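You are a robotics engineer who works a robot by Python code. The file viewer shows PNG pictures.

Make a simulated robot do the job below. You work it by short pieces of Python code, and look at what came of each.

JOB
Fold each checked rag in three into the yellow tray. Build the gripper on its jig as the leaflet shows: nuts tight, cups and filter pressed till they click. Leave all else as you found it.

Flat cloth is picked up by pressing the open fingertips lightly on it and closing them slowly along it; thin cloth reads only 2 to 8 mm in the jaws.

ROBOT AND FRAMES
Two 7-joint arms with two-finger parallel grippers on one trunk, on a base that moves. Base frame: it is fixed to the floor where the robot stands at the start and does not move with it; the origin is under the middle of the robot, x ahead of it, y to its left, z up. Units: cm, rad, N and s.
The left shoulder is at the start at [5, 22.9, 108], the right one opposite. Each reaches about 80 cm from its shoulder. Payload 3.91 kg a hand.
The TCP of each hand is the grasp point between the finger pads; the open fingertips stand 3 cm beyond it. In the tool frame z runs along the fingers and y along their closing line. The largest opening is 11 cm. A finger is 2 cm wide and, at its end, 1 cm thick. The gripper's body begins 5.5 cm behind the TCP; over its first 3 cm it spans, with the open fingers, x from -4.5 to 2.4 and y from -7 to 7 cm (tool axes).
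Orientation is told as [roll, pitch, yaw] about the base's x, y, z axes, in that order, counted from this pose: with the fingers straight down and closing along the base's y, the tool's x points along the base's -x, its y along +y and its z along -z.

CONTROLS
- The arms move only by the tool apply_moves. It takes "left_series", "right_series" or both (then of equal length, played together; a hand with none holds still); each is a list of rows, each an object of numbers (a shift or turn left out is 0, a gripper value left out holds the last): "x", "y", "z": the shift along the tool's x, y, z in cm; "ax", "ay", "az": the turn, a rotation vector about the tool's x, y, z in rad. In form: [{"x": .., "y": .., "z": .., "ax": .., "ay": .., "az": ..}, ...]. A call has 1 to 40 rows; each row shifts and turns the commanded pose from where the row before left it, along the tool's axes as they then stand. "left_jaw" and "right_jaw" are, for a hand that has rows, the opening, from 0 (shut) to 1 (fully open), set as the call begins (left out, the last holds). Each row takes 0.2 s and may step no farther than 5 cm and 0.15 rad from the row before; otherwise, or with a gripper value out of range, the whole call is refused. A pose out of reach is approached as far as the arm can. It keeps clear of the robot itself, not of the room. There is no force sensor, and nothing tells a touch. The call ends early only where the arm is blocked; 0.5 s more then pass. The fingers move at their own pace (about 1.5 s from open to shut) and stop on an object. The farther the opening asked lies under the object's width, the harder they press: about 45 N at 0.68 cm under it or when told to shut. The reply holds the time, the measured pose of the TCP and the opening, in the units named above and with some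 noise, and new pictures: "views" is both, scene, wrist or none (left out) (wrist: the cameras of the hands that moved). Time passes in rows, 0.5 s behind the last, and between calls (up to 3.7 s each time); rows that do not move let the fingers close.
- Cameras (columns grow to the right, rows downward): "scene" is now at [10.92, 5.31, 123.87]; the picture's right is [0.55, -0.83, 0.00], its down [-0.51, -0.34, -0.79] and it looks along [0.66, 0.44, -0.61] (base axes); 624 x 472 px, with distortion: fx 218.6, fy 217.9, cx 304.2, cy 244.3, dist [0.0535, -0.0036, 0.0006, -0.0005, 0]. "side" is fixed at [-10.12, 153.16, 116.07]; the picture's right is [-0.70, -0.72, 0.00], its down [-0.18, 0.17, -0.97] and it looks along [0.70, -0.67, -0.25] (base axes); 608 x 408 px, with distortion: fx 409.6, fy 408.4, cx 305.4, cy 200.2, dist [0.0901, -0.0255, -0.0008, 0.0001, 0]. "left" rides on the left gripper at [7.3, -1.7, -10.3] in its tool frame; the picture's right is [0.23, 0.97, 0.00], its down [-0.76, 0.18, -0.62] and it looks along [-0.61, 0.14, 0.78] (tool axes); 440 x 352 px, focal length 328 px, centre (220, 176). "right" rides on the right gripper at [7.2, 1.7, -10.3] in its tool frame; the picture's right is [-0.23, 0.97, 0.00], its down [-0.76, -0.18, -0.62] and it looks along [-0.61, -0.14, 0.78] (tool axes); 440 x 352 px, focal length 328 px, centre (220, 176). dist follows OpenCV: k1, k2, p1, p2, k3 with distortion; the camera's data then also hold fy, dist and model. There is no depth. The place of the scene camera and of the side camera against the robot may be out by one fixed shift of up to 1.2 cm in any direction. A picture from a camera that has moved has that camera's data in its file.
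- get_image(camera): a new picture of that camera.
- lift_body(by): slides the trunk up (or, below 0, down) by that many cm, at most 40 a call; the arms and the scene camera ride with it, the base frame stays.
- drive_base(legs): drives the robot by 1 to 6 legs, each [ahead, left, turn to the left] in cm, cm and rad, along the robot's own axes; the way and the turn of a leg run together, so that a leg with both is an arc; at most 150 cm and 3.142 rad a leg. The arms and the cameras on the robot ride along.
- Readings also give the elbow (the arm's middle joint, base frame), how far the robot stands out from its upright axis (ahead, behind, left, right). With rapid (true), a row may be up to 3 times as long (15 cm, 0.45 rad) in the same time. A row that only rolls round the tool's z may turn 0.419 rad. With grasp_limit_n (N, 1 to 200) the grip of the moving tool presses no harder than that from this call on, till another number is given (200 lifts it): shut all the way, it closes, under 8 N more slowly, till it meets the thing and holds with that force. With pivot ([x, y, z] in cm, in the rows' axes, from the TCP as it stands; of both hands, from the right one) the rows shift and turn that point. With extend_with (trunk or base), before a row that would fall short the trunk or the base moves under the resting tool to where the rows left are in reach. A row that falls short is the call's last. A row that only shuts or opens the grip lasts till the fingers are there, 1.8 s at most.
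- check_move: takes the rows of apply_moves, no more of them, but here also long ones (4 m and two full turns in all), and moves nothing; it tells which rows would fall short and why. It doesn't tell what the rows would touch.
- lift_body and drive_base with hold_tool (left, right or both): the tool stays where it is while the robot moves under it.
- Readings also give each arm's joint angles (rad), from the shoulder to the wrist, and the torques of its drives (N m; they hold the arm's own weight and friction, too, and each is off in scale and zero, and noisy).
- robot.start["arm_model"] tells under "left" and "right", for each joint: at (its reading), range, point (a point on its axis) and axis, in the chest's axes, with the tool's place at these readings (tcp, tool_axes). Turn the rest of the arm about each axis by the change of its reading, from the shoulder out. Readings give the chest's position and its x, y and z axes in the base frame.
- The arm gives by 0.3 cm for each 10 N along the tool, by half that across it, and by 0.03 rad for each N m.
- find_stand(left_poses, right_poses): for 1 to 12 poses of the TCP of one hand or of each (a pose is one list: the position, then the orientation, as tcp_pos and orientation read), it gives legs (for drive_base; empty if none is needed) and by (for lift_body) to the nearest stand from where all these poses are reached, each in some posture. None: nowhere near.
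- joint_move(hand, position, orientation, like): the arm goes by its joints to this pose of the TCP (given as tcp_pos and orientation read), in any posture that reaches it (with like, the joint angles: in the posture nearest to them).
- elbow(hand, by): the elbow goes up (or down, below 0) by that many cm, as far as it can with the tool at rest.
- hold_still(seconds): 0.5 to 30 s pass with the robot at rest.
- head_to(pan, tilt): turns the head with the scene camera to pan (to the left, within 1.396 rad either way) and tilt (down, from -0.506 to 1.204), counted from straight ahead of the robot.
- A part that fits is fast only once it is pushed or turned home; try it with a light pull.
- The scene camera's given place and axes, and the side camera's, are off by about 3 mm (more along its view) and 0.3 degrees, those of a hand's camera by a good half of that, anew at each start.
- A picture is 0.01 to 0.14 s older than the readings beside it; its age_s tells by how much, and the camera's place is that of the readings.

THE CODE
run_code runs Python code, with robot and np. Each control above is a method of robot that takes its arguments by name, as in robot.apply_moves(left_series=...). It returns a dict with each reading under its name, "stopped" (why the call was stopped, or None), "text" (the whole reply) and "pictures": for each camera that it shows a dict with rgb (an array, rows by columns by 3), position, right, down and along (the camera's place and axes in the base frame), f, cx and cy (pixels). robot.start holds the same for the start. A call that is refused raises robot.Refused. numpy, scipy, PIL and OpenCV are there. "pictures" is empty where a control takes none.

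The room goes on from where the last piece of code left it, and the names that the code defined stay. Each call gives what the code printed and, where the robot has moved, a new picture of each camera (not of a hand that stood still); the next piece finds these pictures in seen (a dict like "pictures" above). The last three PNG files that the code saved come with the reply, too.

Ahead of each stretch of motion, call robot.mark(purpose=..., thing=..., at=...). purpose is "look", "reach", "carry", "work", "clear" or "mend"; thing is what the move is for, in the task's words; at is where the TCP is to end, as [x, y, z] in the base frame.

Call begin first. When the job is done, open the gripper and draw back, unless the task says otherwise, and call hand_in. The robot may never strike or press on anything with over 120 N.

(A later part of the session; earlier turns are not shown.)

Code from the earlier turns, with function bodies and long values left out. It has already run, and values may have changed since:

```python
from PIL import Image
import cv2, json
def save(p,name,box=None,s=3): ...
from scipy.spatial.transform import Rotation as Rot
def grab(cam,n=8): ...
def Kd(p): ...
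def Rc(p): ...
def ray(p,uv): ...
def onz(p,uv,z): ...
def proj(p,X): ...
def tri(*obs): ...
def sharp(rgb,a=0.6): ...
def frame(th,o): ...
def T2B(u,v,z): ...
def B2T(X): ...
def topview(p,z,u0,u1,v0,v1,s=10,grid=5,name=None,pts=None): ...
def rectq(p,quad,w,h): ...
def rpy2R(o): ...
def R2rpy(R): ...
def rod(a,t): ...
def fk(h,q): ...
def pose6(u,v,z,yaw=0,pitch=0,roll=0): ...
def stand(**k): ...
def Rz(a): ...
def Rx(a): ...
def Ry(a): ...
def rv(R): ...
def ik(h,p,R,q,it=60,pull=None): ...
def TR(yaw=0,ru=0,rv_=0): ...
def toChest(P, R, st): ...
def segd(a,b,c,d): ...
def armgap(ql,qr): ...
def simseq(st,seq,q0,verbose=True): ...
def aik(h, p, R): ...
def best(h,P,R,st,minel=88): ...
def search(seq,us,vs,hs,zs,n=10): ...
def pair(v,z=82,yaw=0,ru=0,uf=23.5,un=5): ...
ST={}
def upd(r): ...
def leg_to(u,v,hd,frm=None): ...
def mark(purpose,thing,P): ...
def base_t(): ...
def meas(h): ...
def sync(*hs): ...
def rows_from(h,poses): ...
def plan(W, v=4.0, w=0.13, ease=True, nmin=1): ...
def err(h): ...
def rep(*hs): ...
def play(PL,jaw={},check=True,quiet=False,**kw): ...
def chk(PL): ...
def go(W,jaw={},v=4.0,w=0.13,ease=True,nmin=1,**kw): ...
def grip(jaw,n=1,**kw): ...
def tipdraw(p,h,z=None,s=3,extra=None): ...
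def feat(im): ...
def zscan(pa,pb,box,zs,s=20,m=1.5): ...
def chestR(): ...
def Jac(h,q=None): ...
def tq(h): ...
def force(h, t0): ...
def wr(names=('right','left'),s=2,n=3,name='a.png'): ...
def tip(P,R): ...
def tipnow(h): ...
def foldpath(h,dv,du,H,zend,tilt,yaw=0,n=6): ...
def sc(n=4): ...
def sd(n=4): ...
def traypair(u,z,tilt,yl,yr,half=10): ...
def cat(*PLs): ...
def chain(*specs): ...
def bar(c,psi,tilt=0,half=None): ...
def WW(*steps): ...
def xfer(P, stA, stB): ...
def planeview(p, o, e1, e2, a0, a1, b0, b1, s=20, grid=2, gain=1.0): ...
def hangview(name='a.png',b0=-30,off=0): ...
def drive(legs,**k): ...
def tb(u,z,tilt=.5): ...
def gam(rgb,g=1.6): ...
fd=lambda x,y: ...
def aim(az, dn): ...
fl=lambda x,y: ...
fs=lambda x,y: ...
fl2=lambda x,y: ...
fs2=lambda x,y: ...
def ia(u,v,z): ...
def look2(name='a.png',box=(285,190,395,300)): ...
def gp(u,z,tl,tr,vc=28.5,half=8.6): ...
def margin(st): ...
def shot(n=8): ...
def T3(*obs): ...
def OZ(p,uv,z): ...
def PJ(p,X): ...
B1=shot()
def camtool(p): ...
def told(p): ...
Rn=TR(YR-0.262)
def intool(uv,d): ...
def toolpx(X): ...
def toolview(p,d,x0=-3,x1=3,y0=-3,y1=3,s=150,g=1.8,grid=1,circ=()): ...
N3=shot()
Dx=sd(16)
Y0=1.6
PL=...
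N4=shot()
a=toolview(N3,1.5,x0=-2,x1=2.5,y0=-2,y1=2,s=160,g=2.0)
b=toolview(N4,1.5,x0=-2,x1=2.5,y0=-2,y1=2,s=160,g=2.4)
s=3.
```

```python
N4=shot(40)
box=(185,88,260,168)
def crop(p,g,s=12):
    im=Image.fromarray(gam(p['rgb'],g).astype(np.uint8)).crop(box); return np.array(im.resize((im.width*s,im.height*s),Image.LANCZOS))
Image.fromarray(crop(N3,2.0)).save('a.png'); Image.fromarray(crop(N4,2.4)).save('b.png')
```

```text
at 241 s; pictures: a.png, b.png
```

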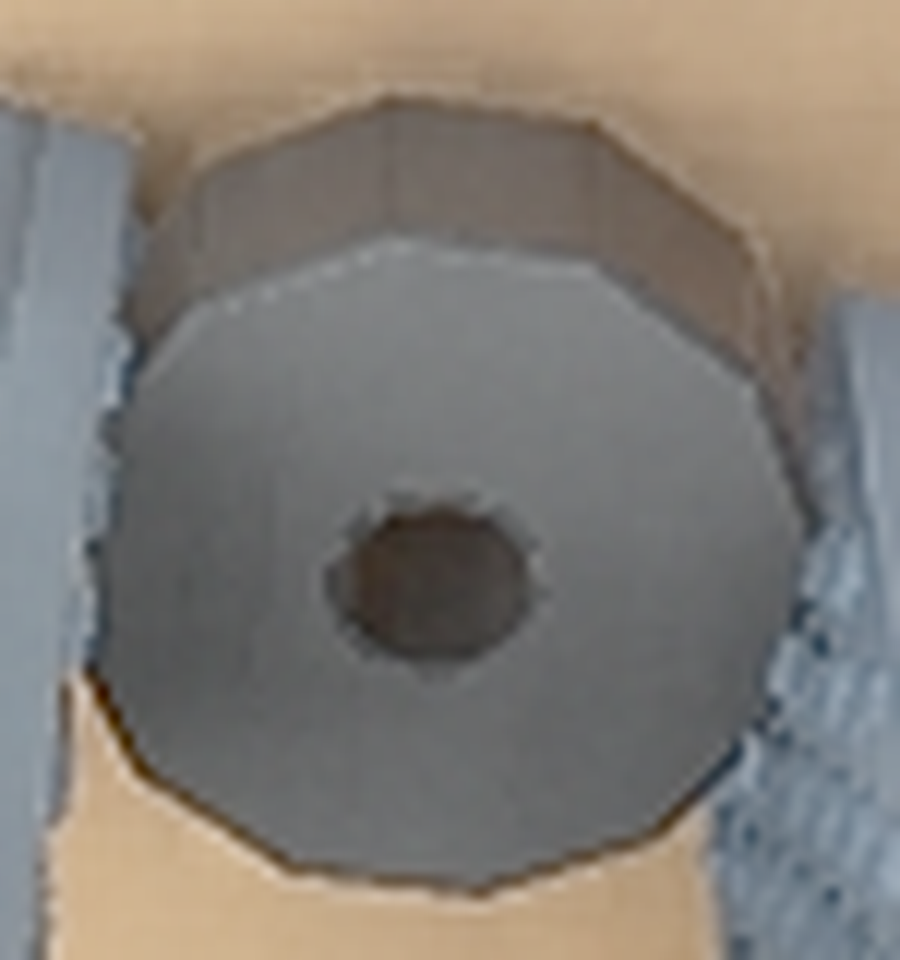

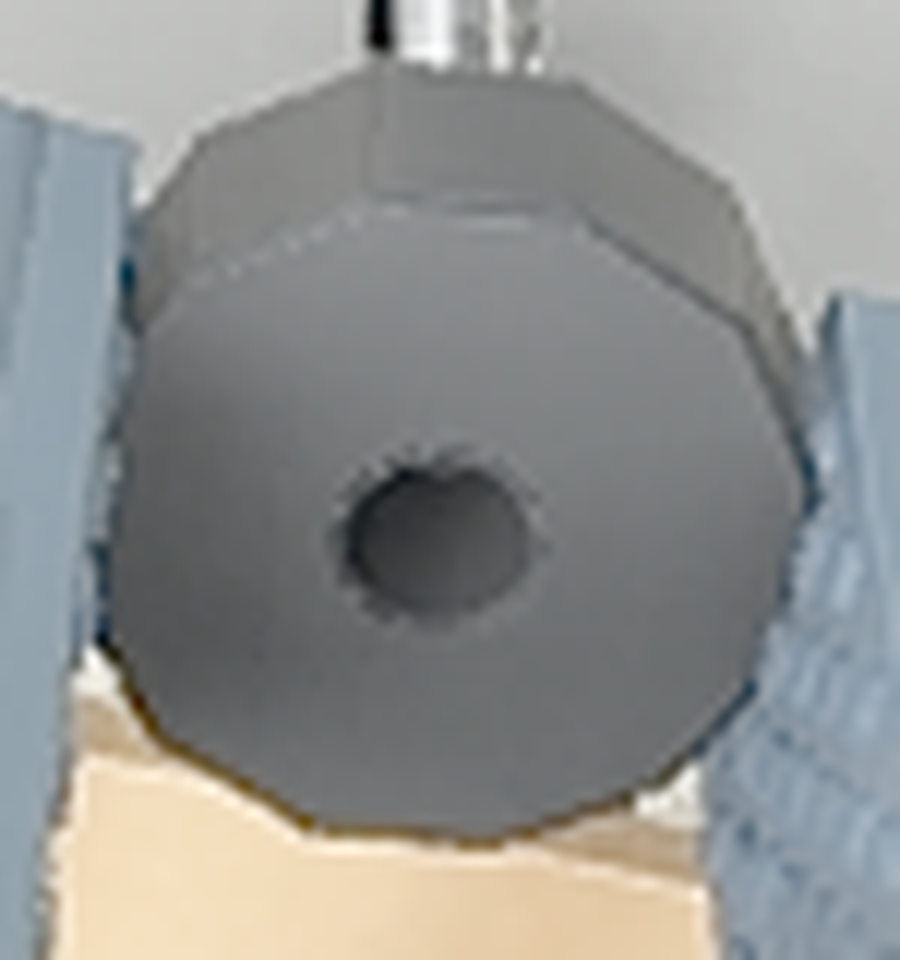

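```python
from scipy.optimize import least_squares
from scipy.ndimage import map_coordinates
def nutpts(x,y,d,spin,tx,ty,R,h,ks,lvl):
    a=spin+np.array(ks)*np.pi/6
    P=np.c_[R*np.cos(a),R*np.sin(a),np.array(lvl)*h]
    return P@Rot.from_rotvec([tx,ty,0]).as_matrix().T+np.array([x,y,d])
o3={(0,0):(393,235),(1,0):(597,263),(2,0):(750,380),(5,0):(660,835),(6,0):(483,890),(7,0):(293,868),(8,0):(142,770),(11,0):(200,305),(0,1):(390,97),(1,1):(595,123),(2,1):(745,240),(11,1):(200,178)}
o4={(0,0):(372,200),(1,0):(578,217),(2,0):(740,325),(5,0):(665,780),(6,0):(497,845),(7,0):(310,828),(8,0):(155,742),(11,0):(190,285),(0,1):(378,65),(1,1):(575,85),(2,1):(733,190),(11,1):(197,138)}
def resid(o,par):
    ks=[k[0] for k in o]; lv=[k[1] for k in o]; uv=np.array(list(o.values()))/12+np.array(box[:2])
    return (toolpx(nutpts(*par,ks,lv))-uv).ravel()
f3=least_squares(lambda z:resid(o3,(z[0],z[1],1.5,z[2],0,0,z[3],z[4])),[0,0,-.3,1.35,1.1]); print(f3.x.round(3),np.std(f3.fun))
Rn_,hn_=f3.x[3:]
for o in (o3,o4):
    f=least_squares(lambda z:resid(o,(*z,Rn_,hn_)),[0,0,1.5,-.3,0,0]); print(f.x.round(3),np.std(f.fun), np.sqrt(np.diag(np.linalg.inv(f.jac.T@f.jac)))*0.25)
    f=least_squares(lambda z:resid(o,(*z,0,0,Rn_,hn_)),[0,0,1.5,-.3]); print('  upright',f.x.round(3),np.std(f.fun))
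```

```text
[ 0.16  0.02 -0.35  1.35  1.  ] 0.33599605532646837
[ 0.17  0.02  1.48 -0.35 -0.    0.01] 0.32799362638509255 [0.02 0.01 0.03 0.   0.01 0.01]
  upright [ 0.16  0.02  1.5  -0.35] 0.33599605531576654
[ 0.19  0.01  1.72 -0.4  -0.    0.02] 0.23111626700543664 [0.02 0.01 0.03 0.   0.01 0.01]
  upright [ 0.17  0.02  1.76 -0.39] 0.29482599668309856
at 241 s; pictures: none, as the robot has not moved
```

```python
def until(xy,R,z0,zmin,step=0.25,lim=0.08,v=0.6,T=None):
    z=z0; log=[]
    while True:
        go({'left':[((xy[0],xy[1],z),R)]},v=v,quiet=True)
        e=err('left'); F=force('left',T)
        print('cmd z %.2f meas'%z,meas('left')[0],'err',e[0],np.round(e[1]*1000),'F',F,'w',ST['left_grip_width'],'t7',tq('left')[6])
        if e[0][2]>lim or z<=zmin+1e-6: break
        z=max(z-step,zmin)
T0=tq('left'); RN0=TR(Y0)
mark('carry','first nut',(40.75,61.48,90.4))
go({'left':[((40.75,61.48,91.4),RN0),((40.75,61.48,90.5),RN0)]},v=0.7)
print(force('left',T0))
if err('left')[0][2]<0.08: until((40.75,61.48),RN0,90.2,89.6,step=0.3,T=T0)
N5=shot(16); save(gam(N5['rgb'],1.3),'n5.png',s=3)
```

```text
t 242.3 rows 5
left P [40.81 61.49 90.41] err [ 0.06  0.01 -0.09] [-4. -0. -3.] w 2.48 q [ 1.51  1.45 -1.46  1.68  1.57 -1.61  2.99] tq [ 7.92  1.21  5.48 -0.46  0.07 -0.54 -0.03]
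[-0.03 -2.53  0.5 ]
cmd z 90.20 meas [40.77 61.5  90.2 ] err [0.02 0.02 0.  ] [-0.  2. -1.] F [-0.88 -0.81  0.15] w 2.48 t7 0.04
cmd z 89.90 meas [40.78 61.52 90.1 ] err [0.03 0.04 0.2 ] [-2.  4. -1.] F [-0.16  0.03  4.08] w 2.48 t7 -0.02
at 244 s; pictures: scene, left, side, n5.png
```

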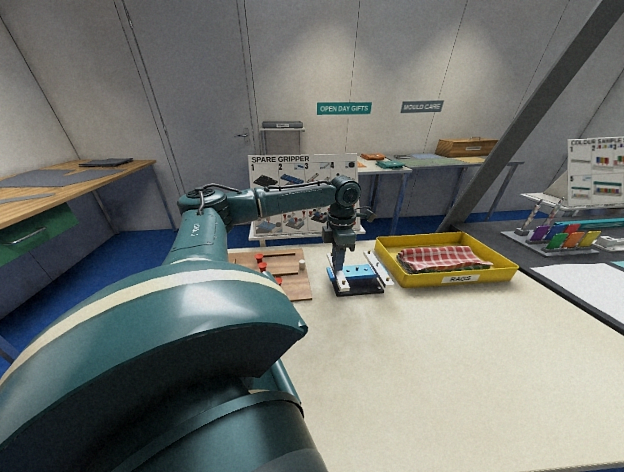

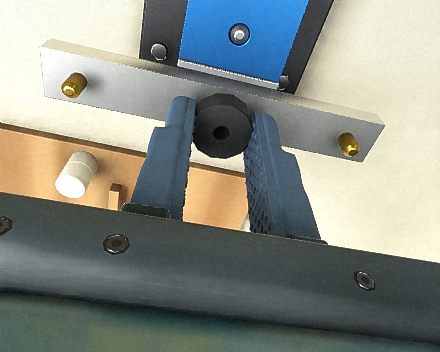

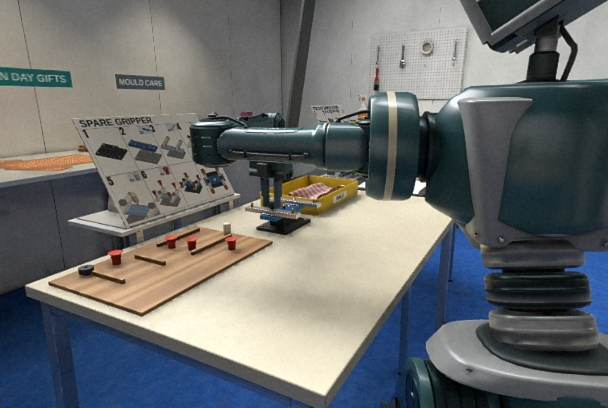

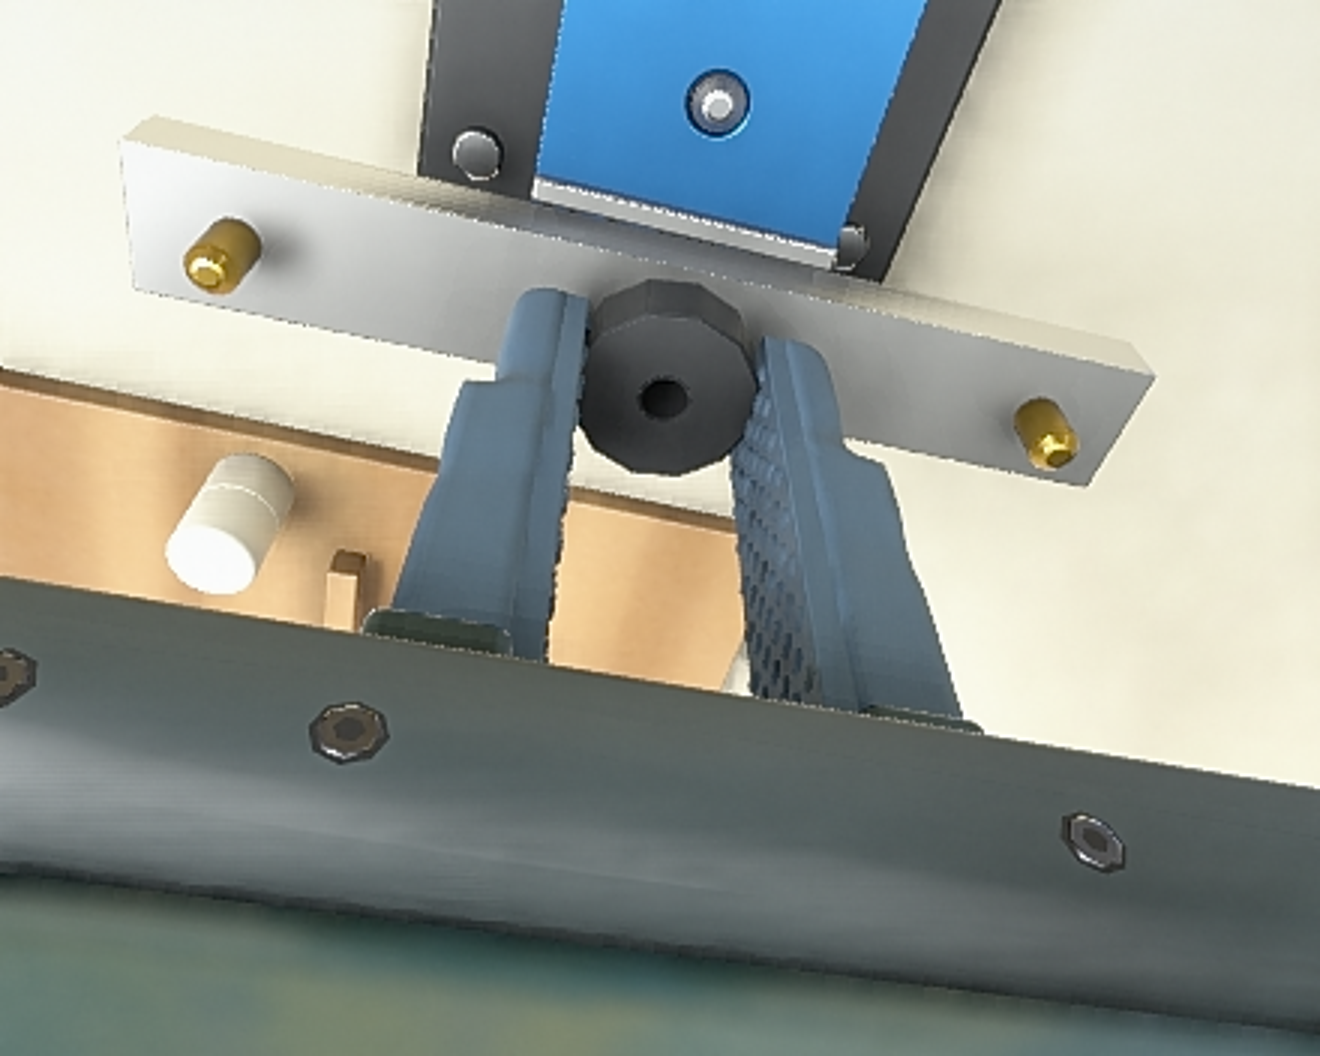

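```python
s=3.
print('hA',OZ(N5,np.array((718,103))/s,84.85))
for z in (86.05,86.2):
    c=[OZ(N5,np.array(a)/s,z) for a in [(120,139),(133,289),(1087,487),(1155,375)]]
    print(z,np.round(c,2).tolist(),np.mean(c,0))
P,R=told(N5); print(P,P+R@intool(np.array((664,398))/s,1.72),P+R@(intool(np.array((664,398))/s,1.72)+[0,0,1.6]))
Dx=sd(24); Sx=sc(24)
a=PJ(Dx,(40.8,61.2,87)); b=PJ(Sx,(40.8,61.2,87)); print(a,b)
save(gam(sharp(Dx['rgb']),1.4),'a.png',box=(int(a[0])-30,int(a[1])-22,int(a[0])+30,int(a[1])+22),s=16)
save(gam(sharp(Sx['rgb']),1.4),'b.png',box=(int(b[0])-30,int(b[1])-22,int(b[0])+30,int(b[1])+22),s=16)
```

```text
hA [40.67 58.08 84.85]
86.05 [[48.88, 60.39, 86.05], [48.86, 62.73, 86.05], [32.46, 62.42, 86.05], [32.55, 60.07, 86.05]] [40.69 61.4  86.05]
86.2 [[48.82, 60.33, 86.2], [48.79, 62.65, 86.2], [32.56, 62.34, 86.2], [32.65, 60.01, 86.2]] [40.71 61.33 86.2 ]
[40.71 61.43 90.09] [40.71 61.21 88.37] [40.7  61.21 86.77]
[269.86 205.81] [333.99 266.01]
at 244 s; pictures: a.png, b.png
```

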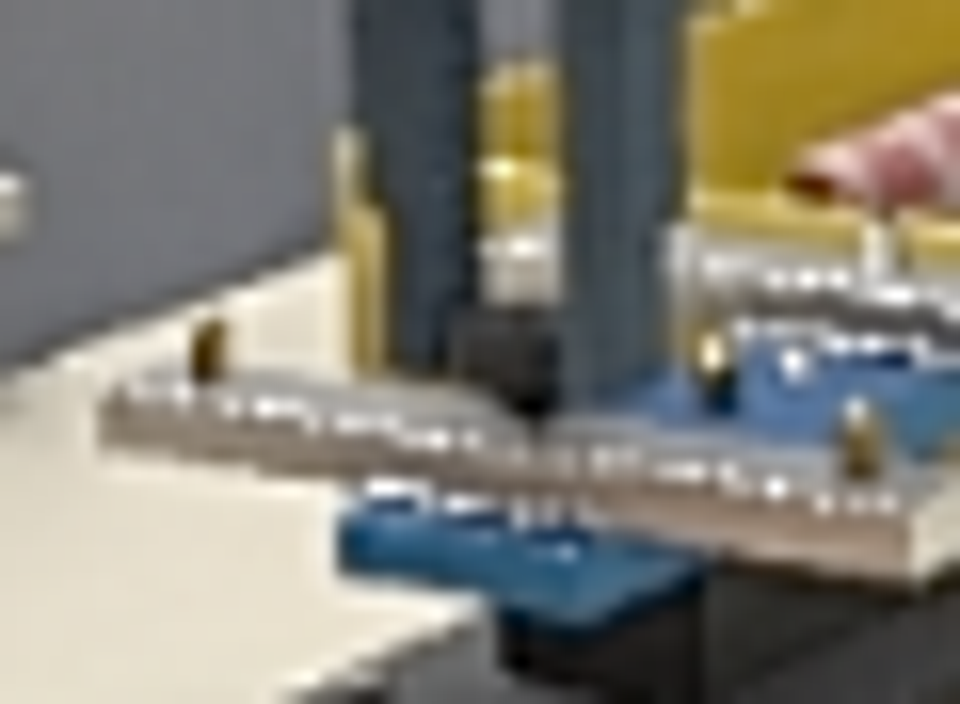

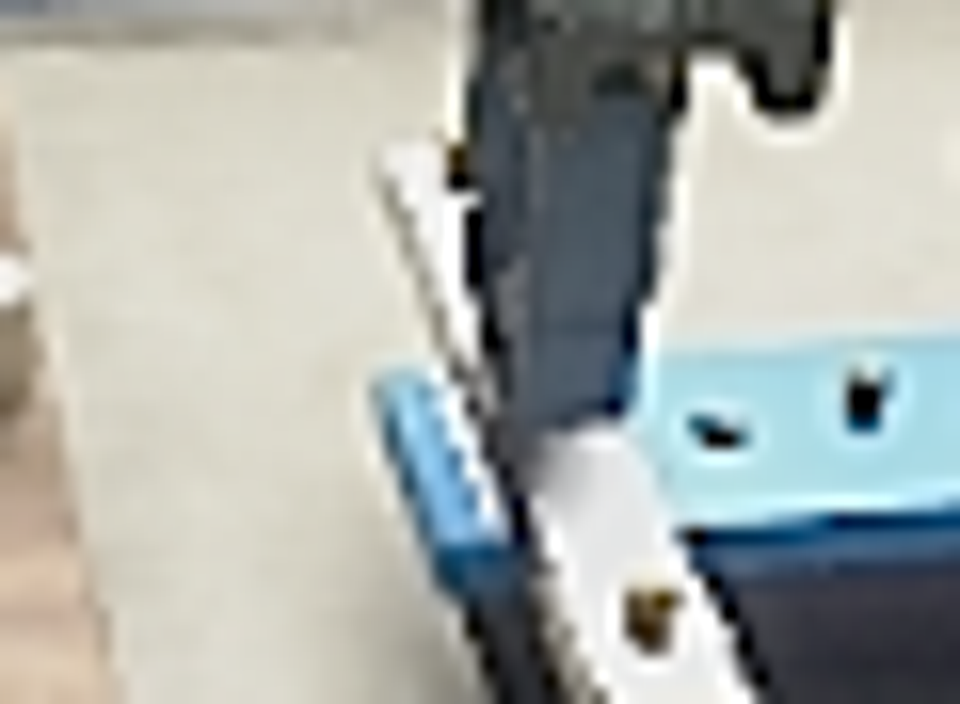

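```python
print(OZ(N4,np.array((721,68))/3,85.1),OZ(N5,np.array((717,104))/3,85.1),OZ(N4,np.array((502,120))/3,80.8),OZ(N5,np.array((476,156))/3,80.8))
def arc(c,off,y0,y1,z0,z1,w=0.145):
    # tool circles so that the point off (tool x,y) stays on c
    n=1
    while True:
        k=np.arange(n); prof=np.minimum(1,np.minimum((k+1)/2.0,(n-k)/2.0))
        if prof.sum()*w>=abs(y1-y0): break
        n+=1
    t=np.cumsum(prof)/prof.sum(); out=[]
    for f in t:
        R=TR(y0+(y1-y0)*f); P=np.array([c[0],c[1],z0+(z1-z0)*f])-R@np.array([off[0],off[1],0]); out.append((P,R))
    return {'left':out}
def stat(T):
    e=err('left'); print('meas',meas('left')[0],'err',e[0],np.round(e[1]*1000),'F',force('left',T),'w',ST['left_grip_width'],'q7',ST['left_joint angles'][6],'t7',tq('left')[6])
mark('work','first nut',(40.75,61.3,89.6))
CA=(40.755,61.29)
play(arc(CA,(0.14,0),1.6,0.0,89.88,89.8),quiet=True); stat(T0)
N6=shot(12); save(gam(N6['rgb'],1.3),'n6.png',s=3)
```

```text
[40.68 58.02 85.1 ] [40.72 58.04 85.1 ] [44.42 61.11 80.8 ] [44.46 61.22 80.8 ]
meas [40.94 61.35 90.09] err [0.05 0.06 0.29] [-3. -0.  7.] F [-1.17 -0.39  4.81] w 2.48 q7 1.393 t7 -0.04
at 246 s; pictures: scene, left, side, n6.png
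```

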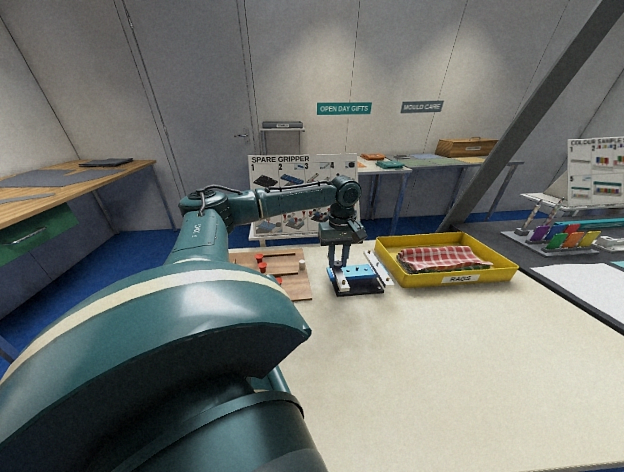

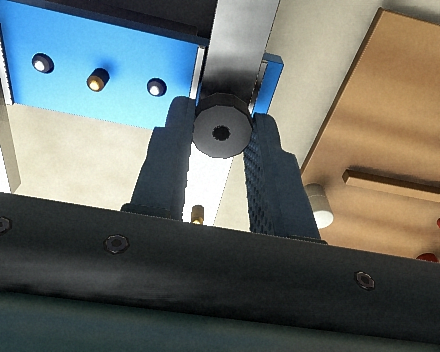

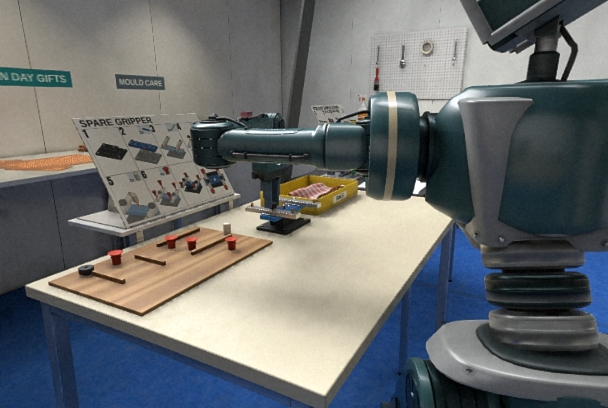

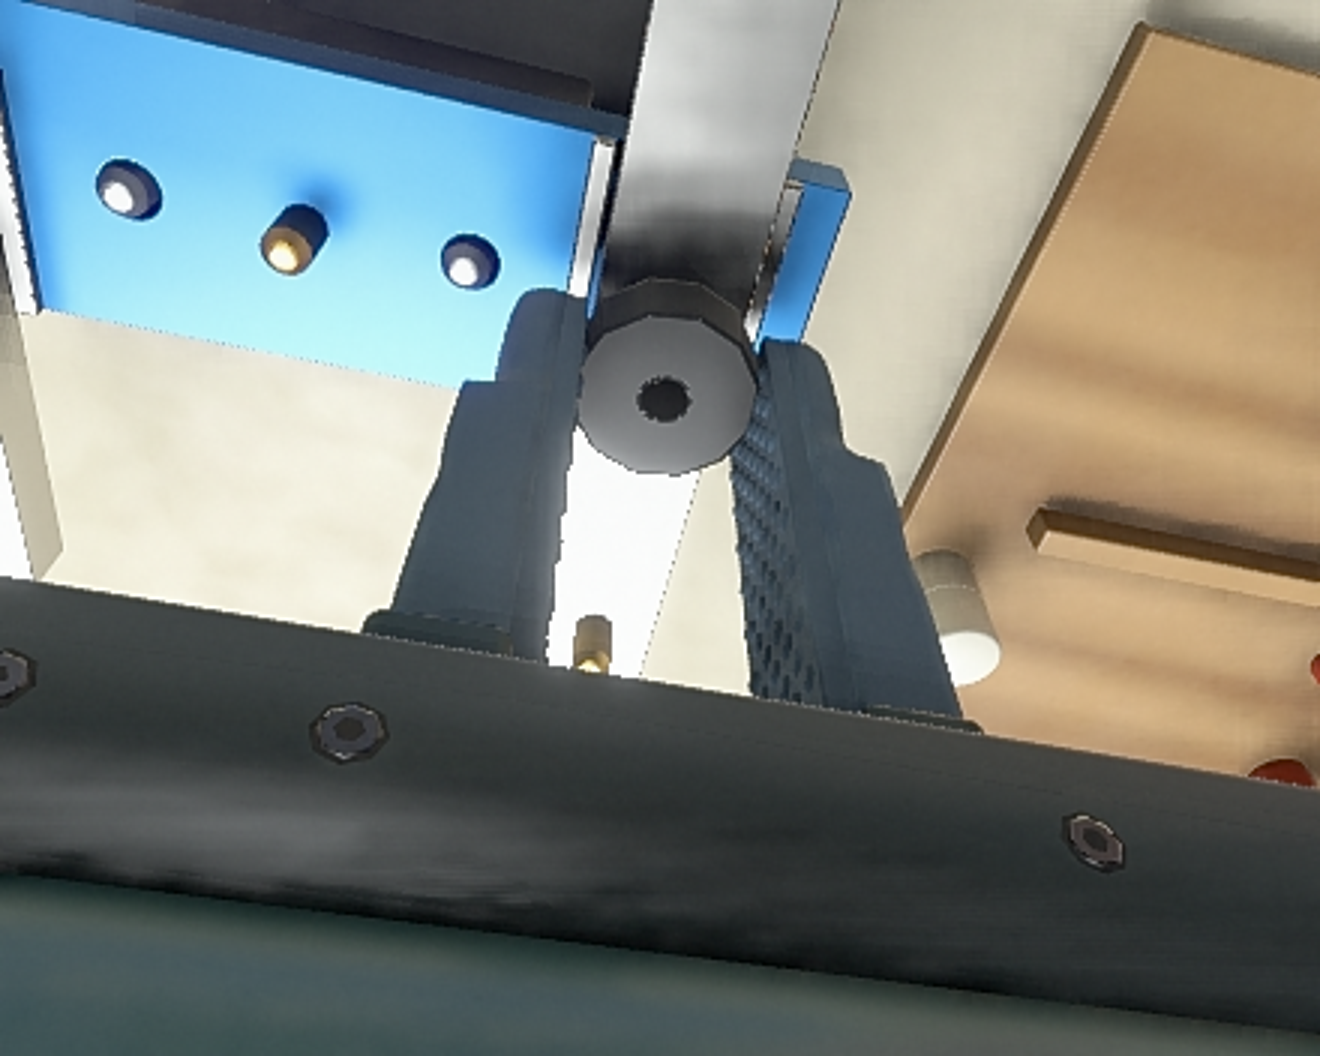

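```python
s=3.
for z in (84.85,):
    hb=OZ(N6,np.array((129,188))/s,z); ha=OZ(N6,np.array((470,261))/s,z)
    c=(ha+hb)/2; d=(ha-hb)/np.linalg.norm(ha-hb)
    print(z,hb,ha,np.linalg.norm(ha-hb),'studA',c+6*d,'corner',OZ(N6,np.array((852,193))/s,z))
P,R=told(N6); print(P)
for d in (1.72,1.95,2.15): print(d,intool(np.array((664,399))/s,d),P+R@intool(np.array((664,399))/s,d))
Dx=sd(24); Sx=sc(24)
a=PJ(Dx,(40.8,61.2,87)); b=PJ(Sx,(40.8,61.2,87)); print(a,b)
save(gam(sharp(Dx['rgb']),1.4),'a.png',box=(int(a[0])-30,int(a[1])-22,int(a[0])+30,int(a[1])+22),s=16)
save(gam(sharp(Sx['rgb']),1.4),'b.png',box=(int(b[0])-30,int(b[1])-22,int(b[0])+30,int(b[1])+22),s=16)
```

```text
84.85 [40.95 52.6  84.85] [40.89 58.01 84.85] 5.410069898603136 studA [40.86 61.31 84.85] corner [38.33 63.79 84.85]
[40.86 61.28 90.08]
1.72 [0.2  0.01 1.72] [40.66 61.28 88.36]
1.95 [0.06 0.04 1.95] [40.8  61.31 88.13]
2.15 [-0.06  0.07  2.15] [40.92 61.34 87.93]
[269.86 205.81] [333.99 265.98]
at 246 s; pictures: a.png, b.png
```

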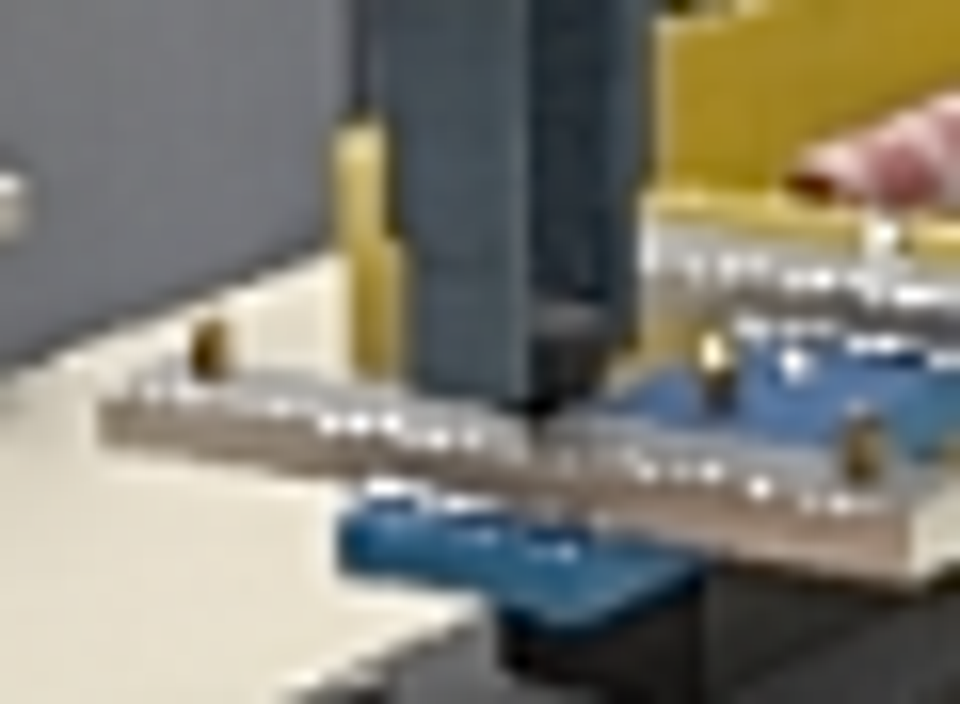

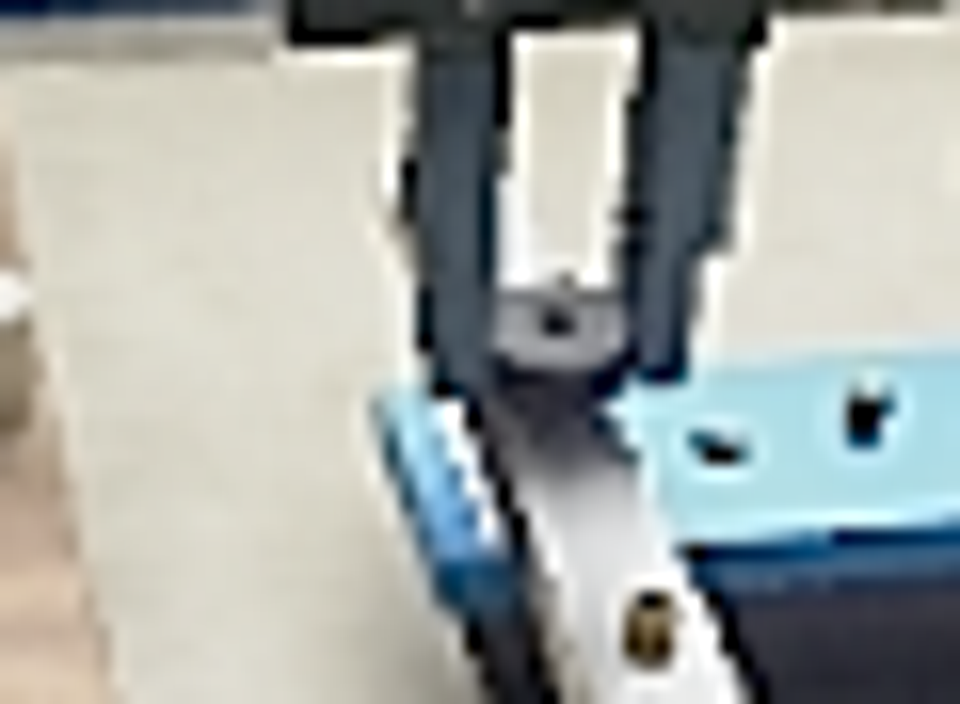

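```python
play(arc(CA,(0.13,0),0.0,-2.1,89.8,89.74),quiet=True); stat(T0)
N7=shot(8); save(gam(N7['rgb'],1.3),'n7.png',s=2)
if abs(tq('left')[6])<0.35:
    play(arc(CA,(0.13,0),-2.1,-4.25,89.74,min(89.74,meas('left')[0][2]-0.35)),quiet=True); stat(T0)
    N8=shot(8); save(gam(N8['rgb'],1.3),'n8.png',s=2)
```

```text
meas [40.72 61.18 90.05] err [0.03 0.   0.31] [0. 0. 5.] F [-1.6  -1.44  4.82] w 2.48 q7 -0.7 t7 -0.07
meas [40.76 61.46 90.05] err [0.06 0.06 0.35] [-2.  4.  2.] F [-1.42 -2.01  4.18] w 2.48 q7 -2.859 t7 -0.02
at 254 s; pictures: scene, left, side, n7.png, n8.png
```

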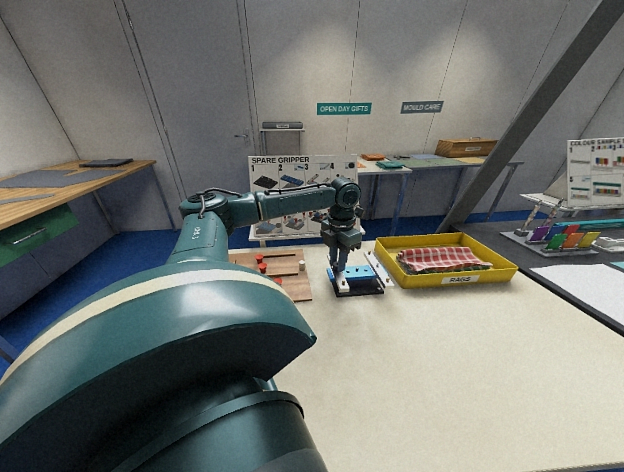

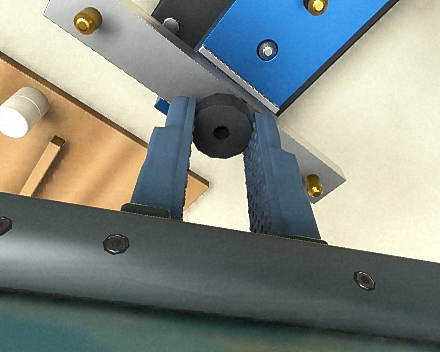

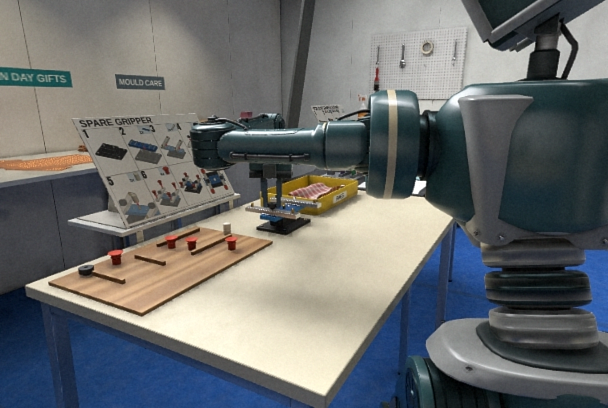

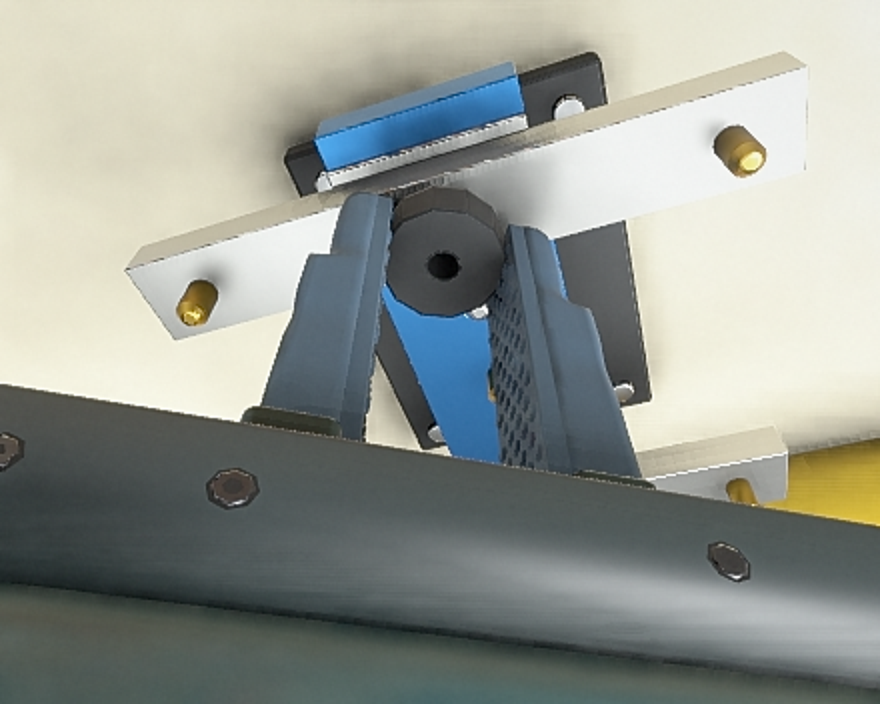

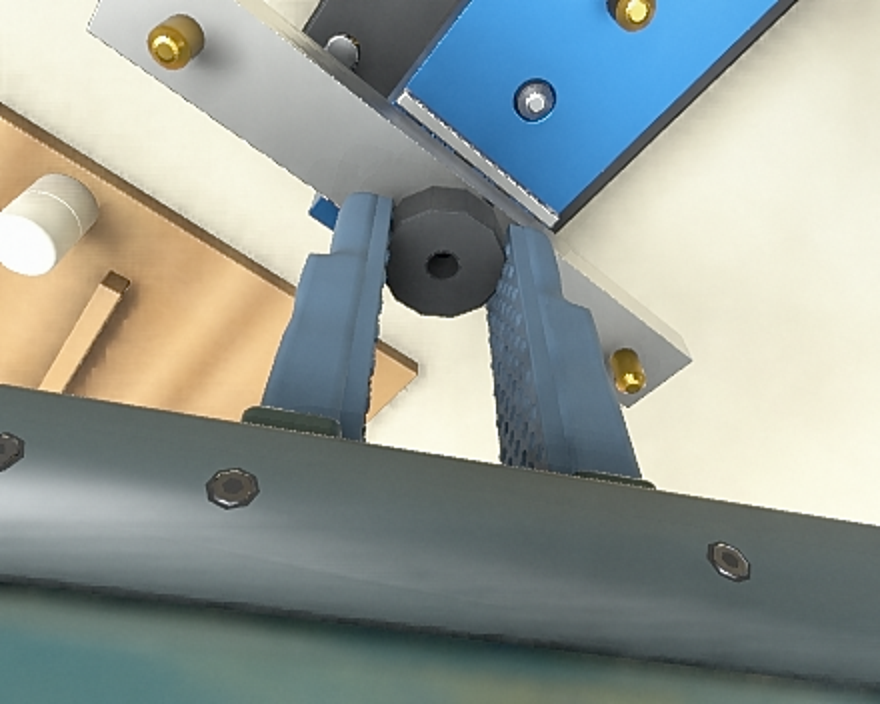

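```python
N8=shot(24)
def zoomat(p,uv,r=14,s=14,g=1.2):
    x,y=int(uv[0]),int(uv[1]); rgb=np.pad(gam(p['rgb'],g),((40,40),(40,40),(0,0)))
    im=Image.fromarray(rgb.astype(np.uint8)).crop((x-r+40,y-r+40,x+r+40,y+r+40)).resize((2*r*s,2*r*s),Image.LANCZOS)
    im=np.array(im); c=((np.array(uv)-[x-r,y-r])*s).astype(int); cv2.drawMarker(im,tuple(int(k) for k in c),(255,0,255),0,10,1); return im
obs={'N4':[(265/3,205/3),(1024/3,382/3)],'N5':[(205/3,271/3),(1055/3,451/3)],'N7':[(192/2,315/2),(752/2,161/2)],'N8':[(167/2,49/2),(632/2,379/2)]}
rows=[]
for k,v in obs.items():
    p=globals()[k]; rows.append(np.hstack([zoomat(p,x,r=11,s=12) for x in v]))
    a,b=[OZ(p,x,87.2) for x in v]; print(k,a,b,np.linalg.norm(a-b),'cam z',p['position'][2],'height for 13.2:',(p['position'][2]-87.2)*13.2/np.linalg.norm(a-b))
Image.fromarray(np.vstack([np.hstack(rows[:2]),np.hstack(rows[2:])])).save('a.png')
```

```text
N4 [47.36 61.37 87.2 ] [34.15 61.21 87.2 ] 13.20714762613864 cam z 102.67999999999995 height for 13.2: 15.47162232029512
N5 [47.36 61.51 87.2 ] [34.15 61.25 87.2 ] 13.212600745915434 cam z 100.41000000000001 height for 13.2: 13.197401734394022
N7 [34.27 61.06 87.2 ] [47.46 61.15 87.2 ] 13.195588687532883 cam z 100.36 height for 13.2: 13.164399415095595
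N8 [47.32 61.38 87.2 ] [34.24 61.17 87.2 ] 13.082091289765764 cam z 100.33999999999999 height for 13.2: 13.258430640649154
at 254 s; pictures: a.png
```

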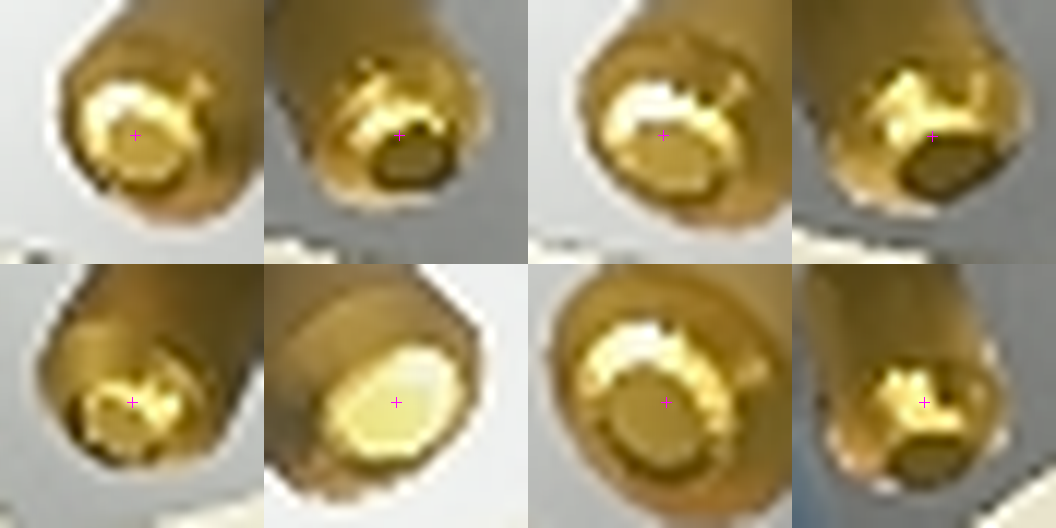

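```python
def rollrows(P,y0,y1,w=0.40):
    n=1
    while True:
        k=np.arange(n); prof=np.minimum(1,np.minimum((k+1)/1.7,(n-k)/2.0))
        if prof.sum()*w>=abs(y1-y0): break
        n+=1
    t=np.cumsum(prof)/prof.sum()
    return {'left':[(np.array(P,float),TR(y0+(y1-y0)*f)) for f in t]}
Pn=np.array([40.755,61.29,89.9])
play({'left':[(Pn,TR(-4.25)),(Pn,TR(-4.25))]},{'left':3.7},quiet=True); stat(T0)
N9=shot(8); save(gam(N9['rgb'],1.3),'n9.png',s=2)
play(rollrows(Pn,-4.25,1.51),quiet=True); stat(T0)
N10=shot(16); save(gam(N10['rgb'],1.3),'n10.png',s=3)
```

```text
meas [40.82 61.32 90.02] err [0.06 0.03 0.12] [2. 1. 2.] F [-1.03 -3.02 -3.01] w 3.7 q7 -2.857 t7 0.06
meas [40.75 61.34 89.92] err [-0.    0.05  0.02] [ 2. -2.  5.] F [-1.16 -2.42 -1.7 ] w 3.7 q7 2.908 t7 0.01
at 258 s; pictures: scene, left, side, n9.png, n10.png
```

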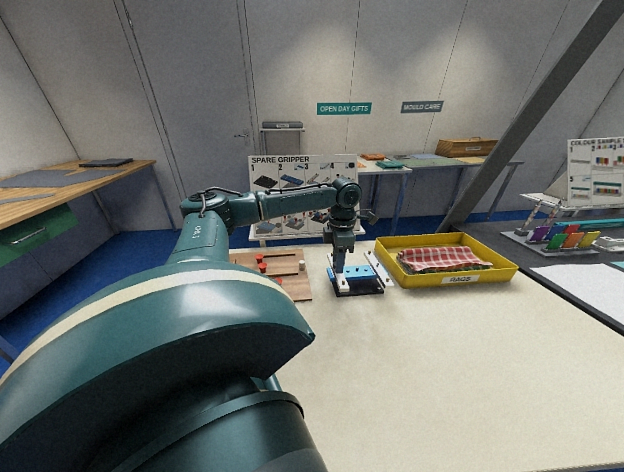

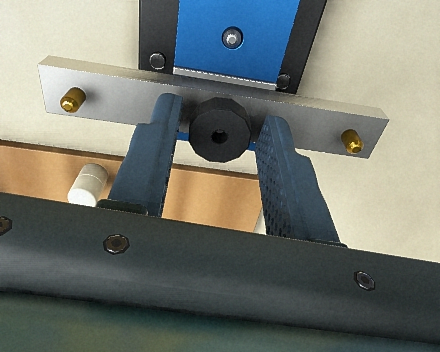

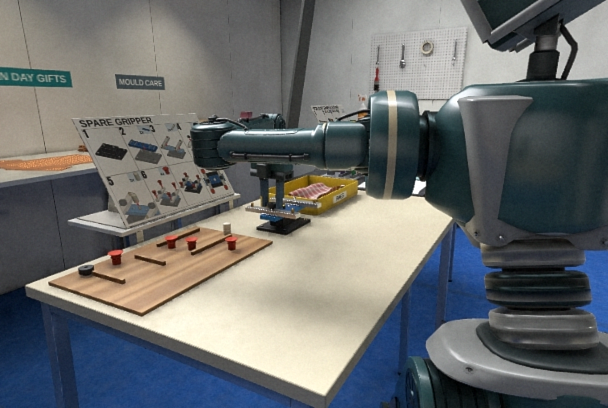

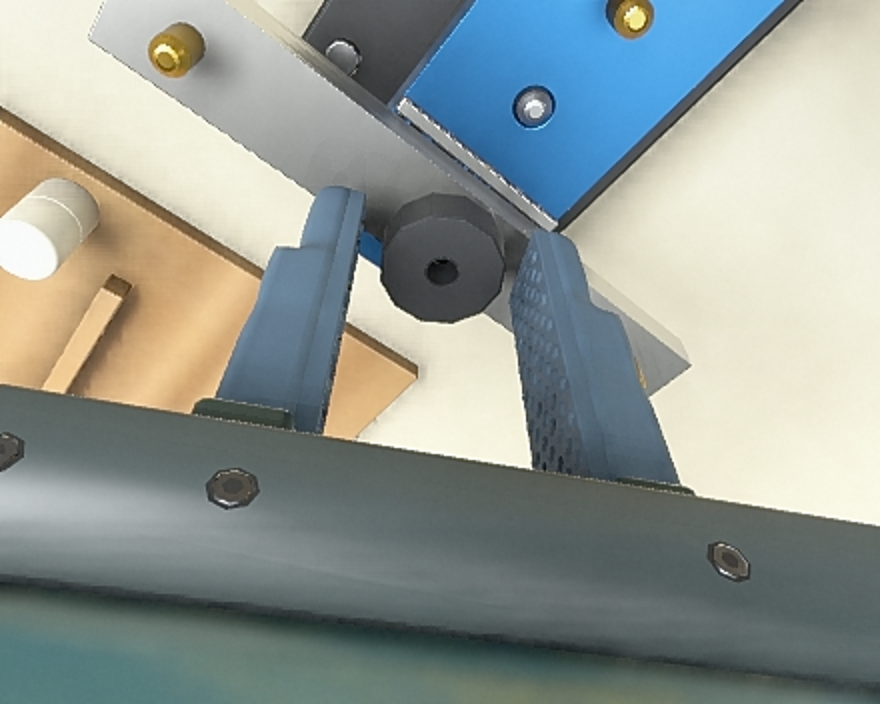

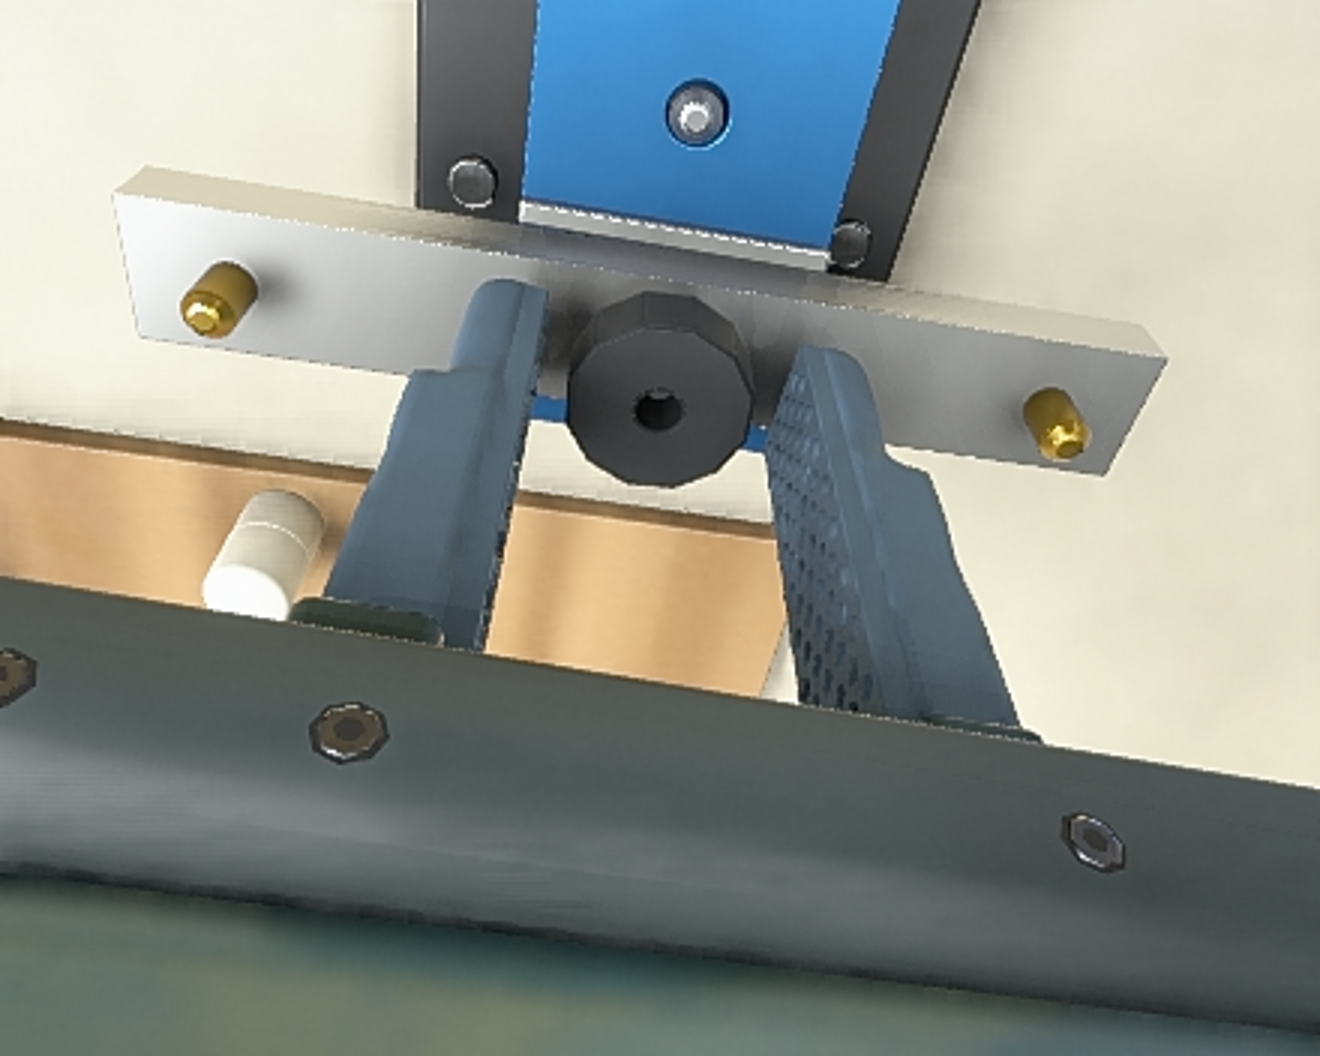

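```python
def holecrop(p,uv,g=2.6):
    x,y=int(round(uv[0])),int(round(uv[1])); r=13
    return np.array(Image.fromarray(gam(p['rgb'],g).astype(np.uint8)).crop((x-r,y-r,x+r,y+r)).resize((2*r*12,2*r*12),Image.LANCZOS))
a=[holecrop(N4,(221,132.5)),holecrop(N5,(221,132.5)),holecrop(N6,(221,133)),holecrop(N7,(221.5,132.5)),holecrop(N8,(221.5,132)),holecrop(N9,(221,135.5)),holecrop(N10,(219.5,136.5))]
a.append(a[0]*0)
Image.fromarray(np.vstack([np.hstack(a[:4]),np.hstack(a[4:])])).save('a.png')
Image.fromarray(toolview(N10,1.9,x0=-2,x1=2.5,y0=-2.5,y1=2.5,s=160,g=2.4)).save('b.png')
print('hA',OZ(N10,np.array((698,114))/3,84.85))
P,R=told(N10); print(P)
for d in (1.7,1.9,2.1): print(d,intool(np.array((658,410))/3,d),P+R@intool(np.array((658,410))/3,d))
```

```text
hA [40.69 58.08 84.85]
[40.7  61.24 89.93]
1.7 [ 0.01 -0.04  1.7 ] [40.74 61.22 88.23]
1.9 [-0.11 -0.01  1.9 ] [40.72 61.34 88.03]
2.1 [-0.23  0.02  2.1 ] [40.7  61.47 87.83]
at 258 s; pictures: a.png, b.png
```

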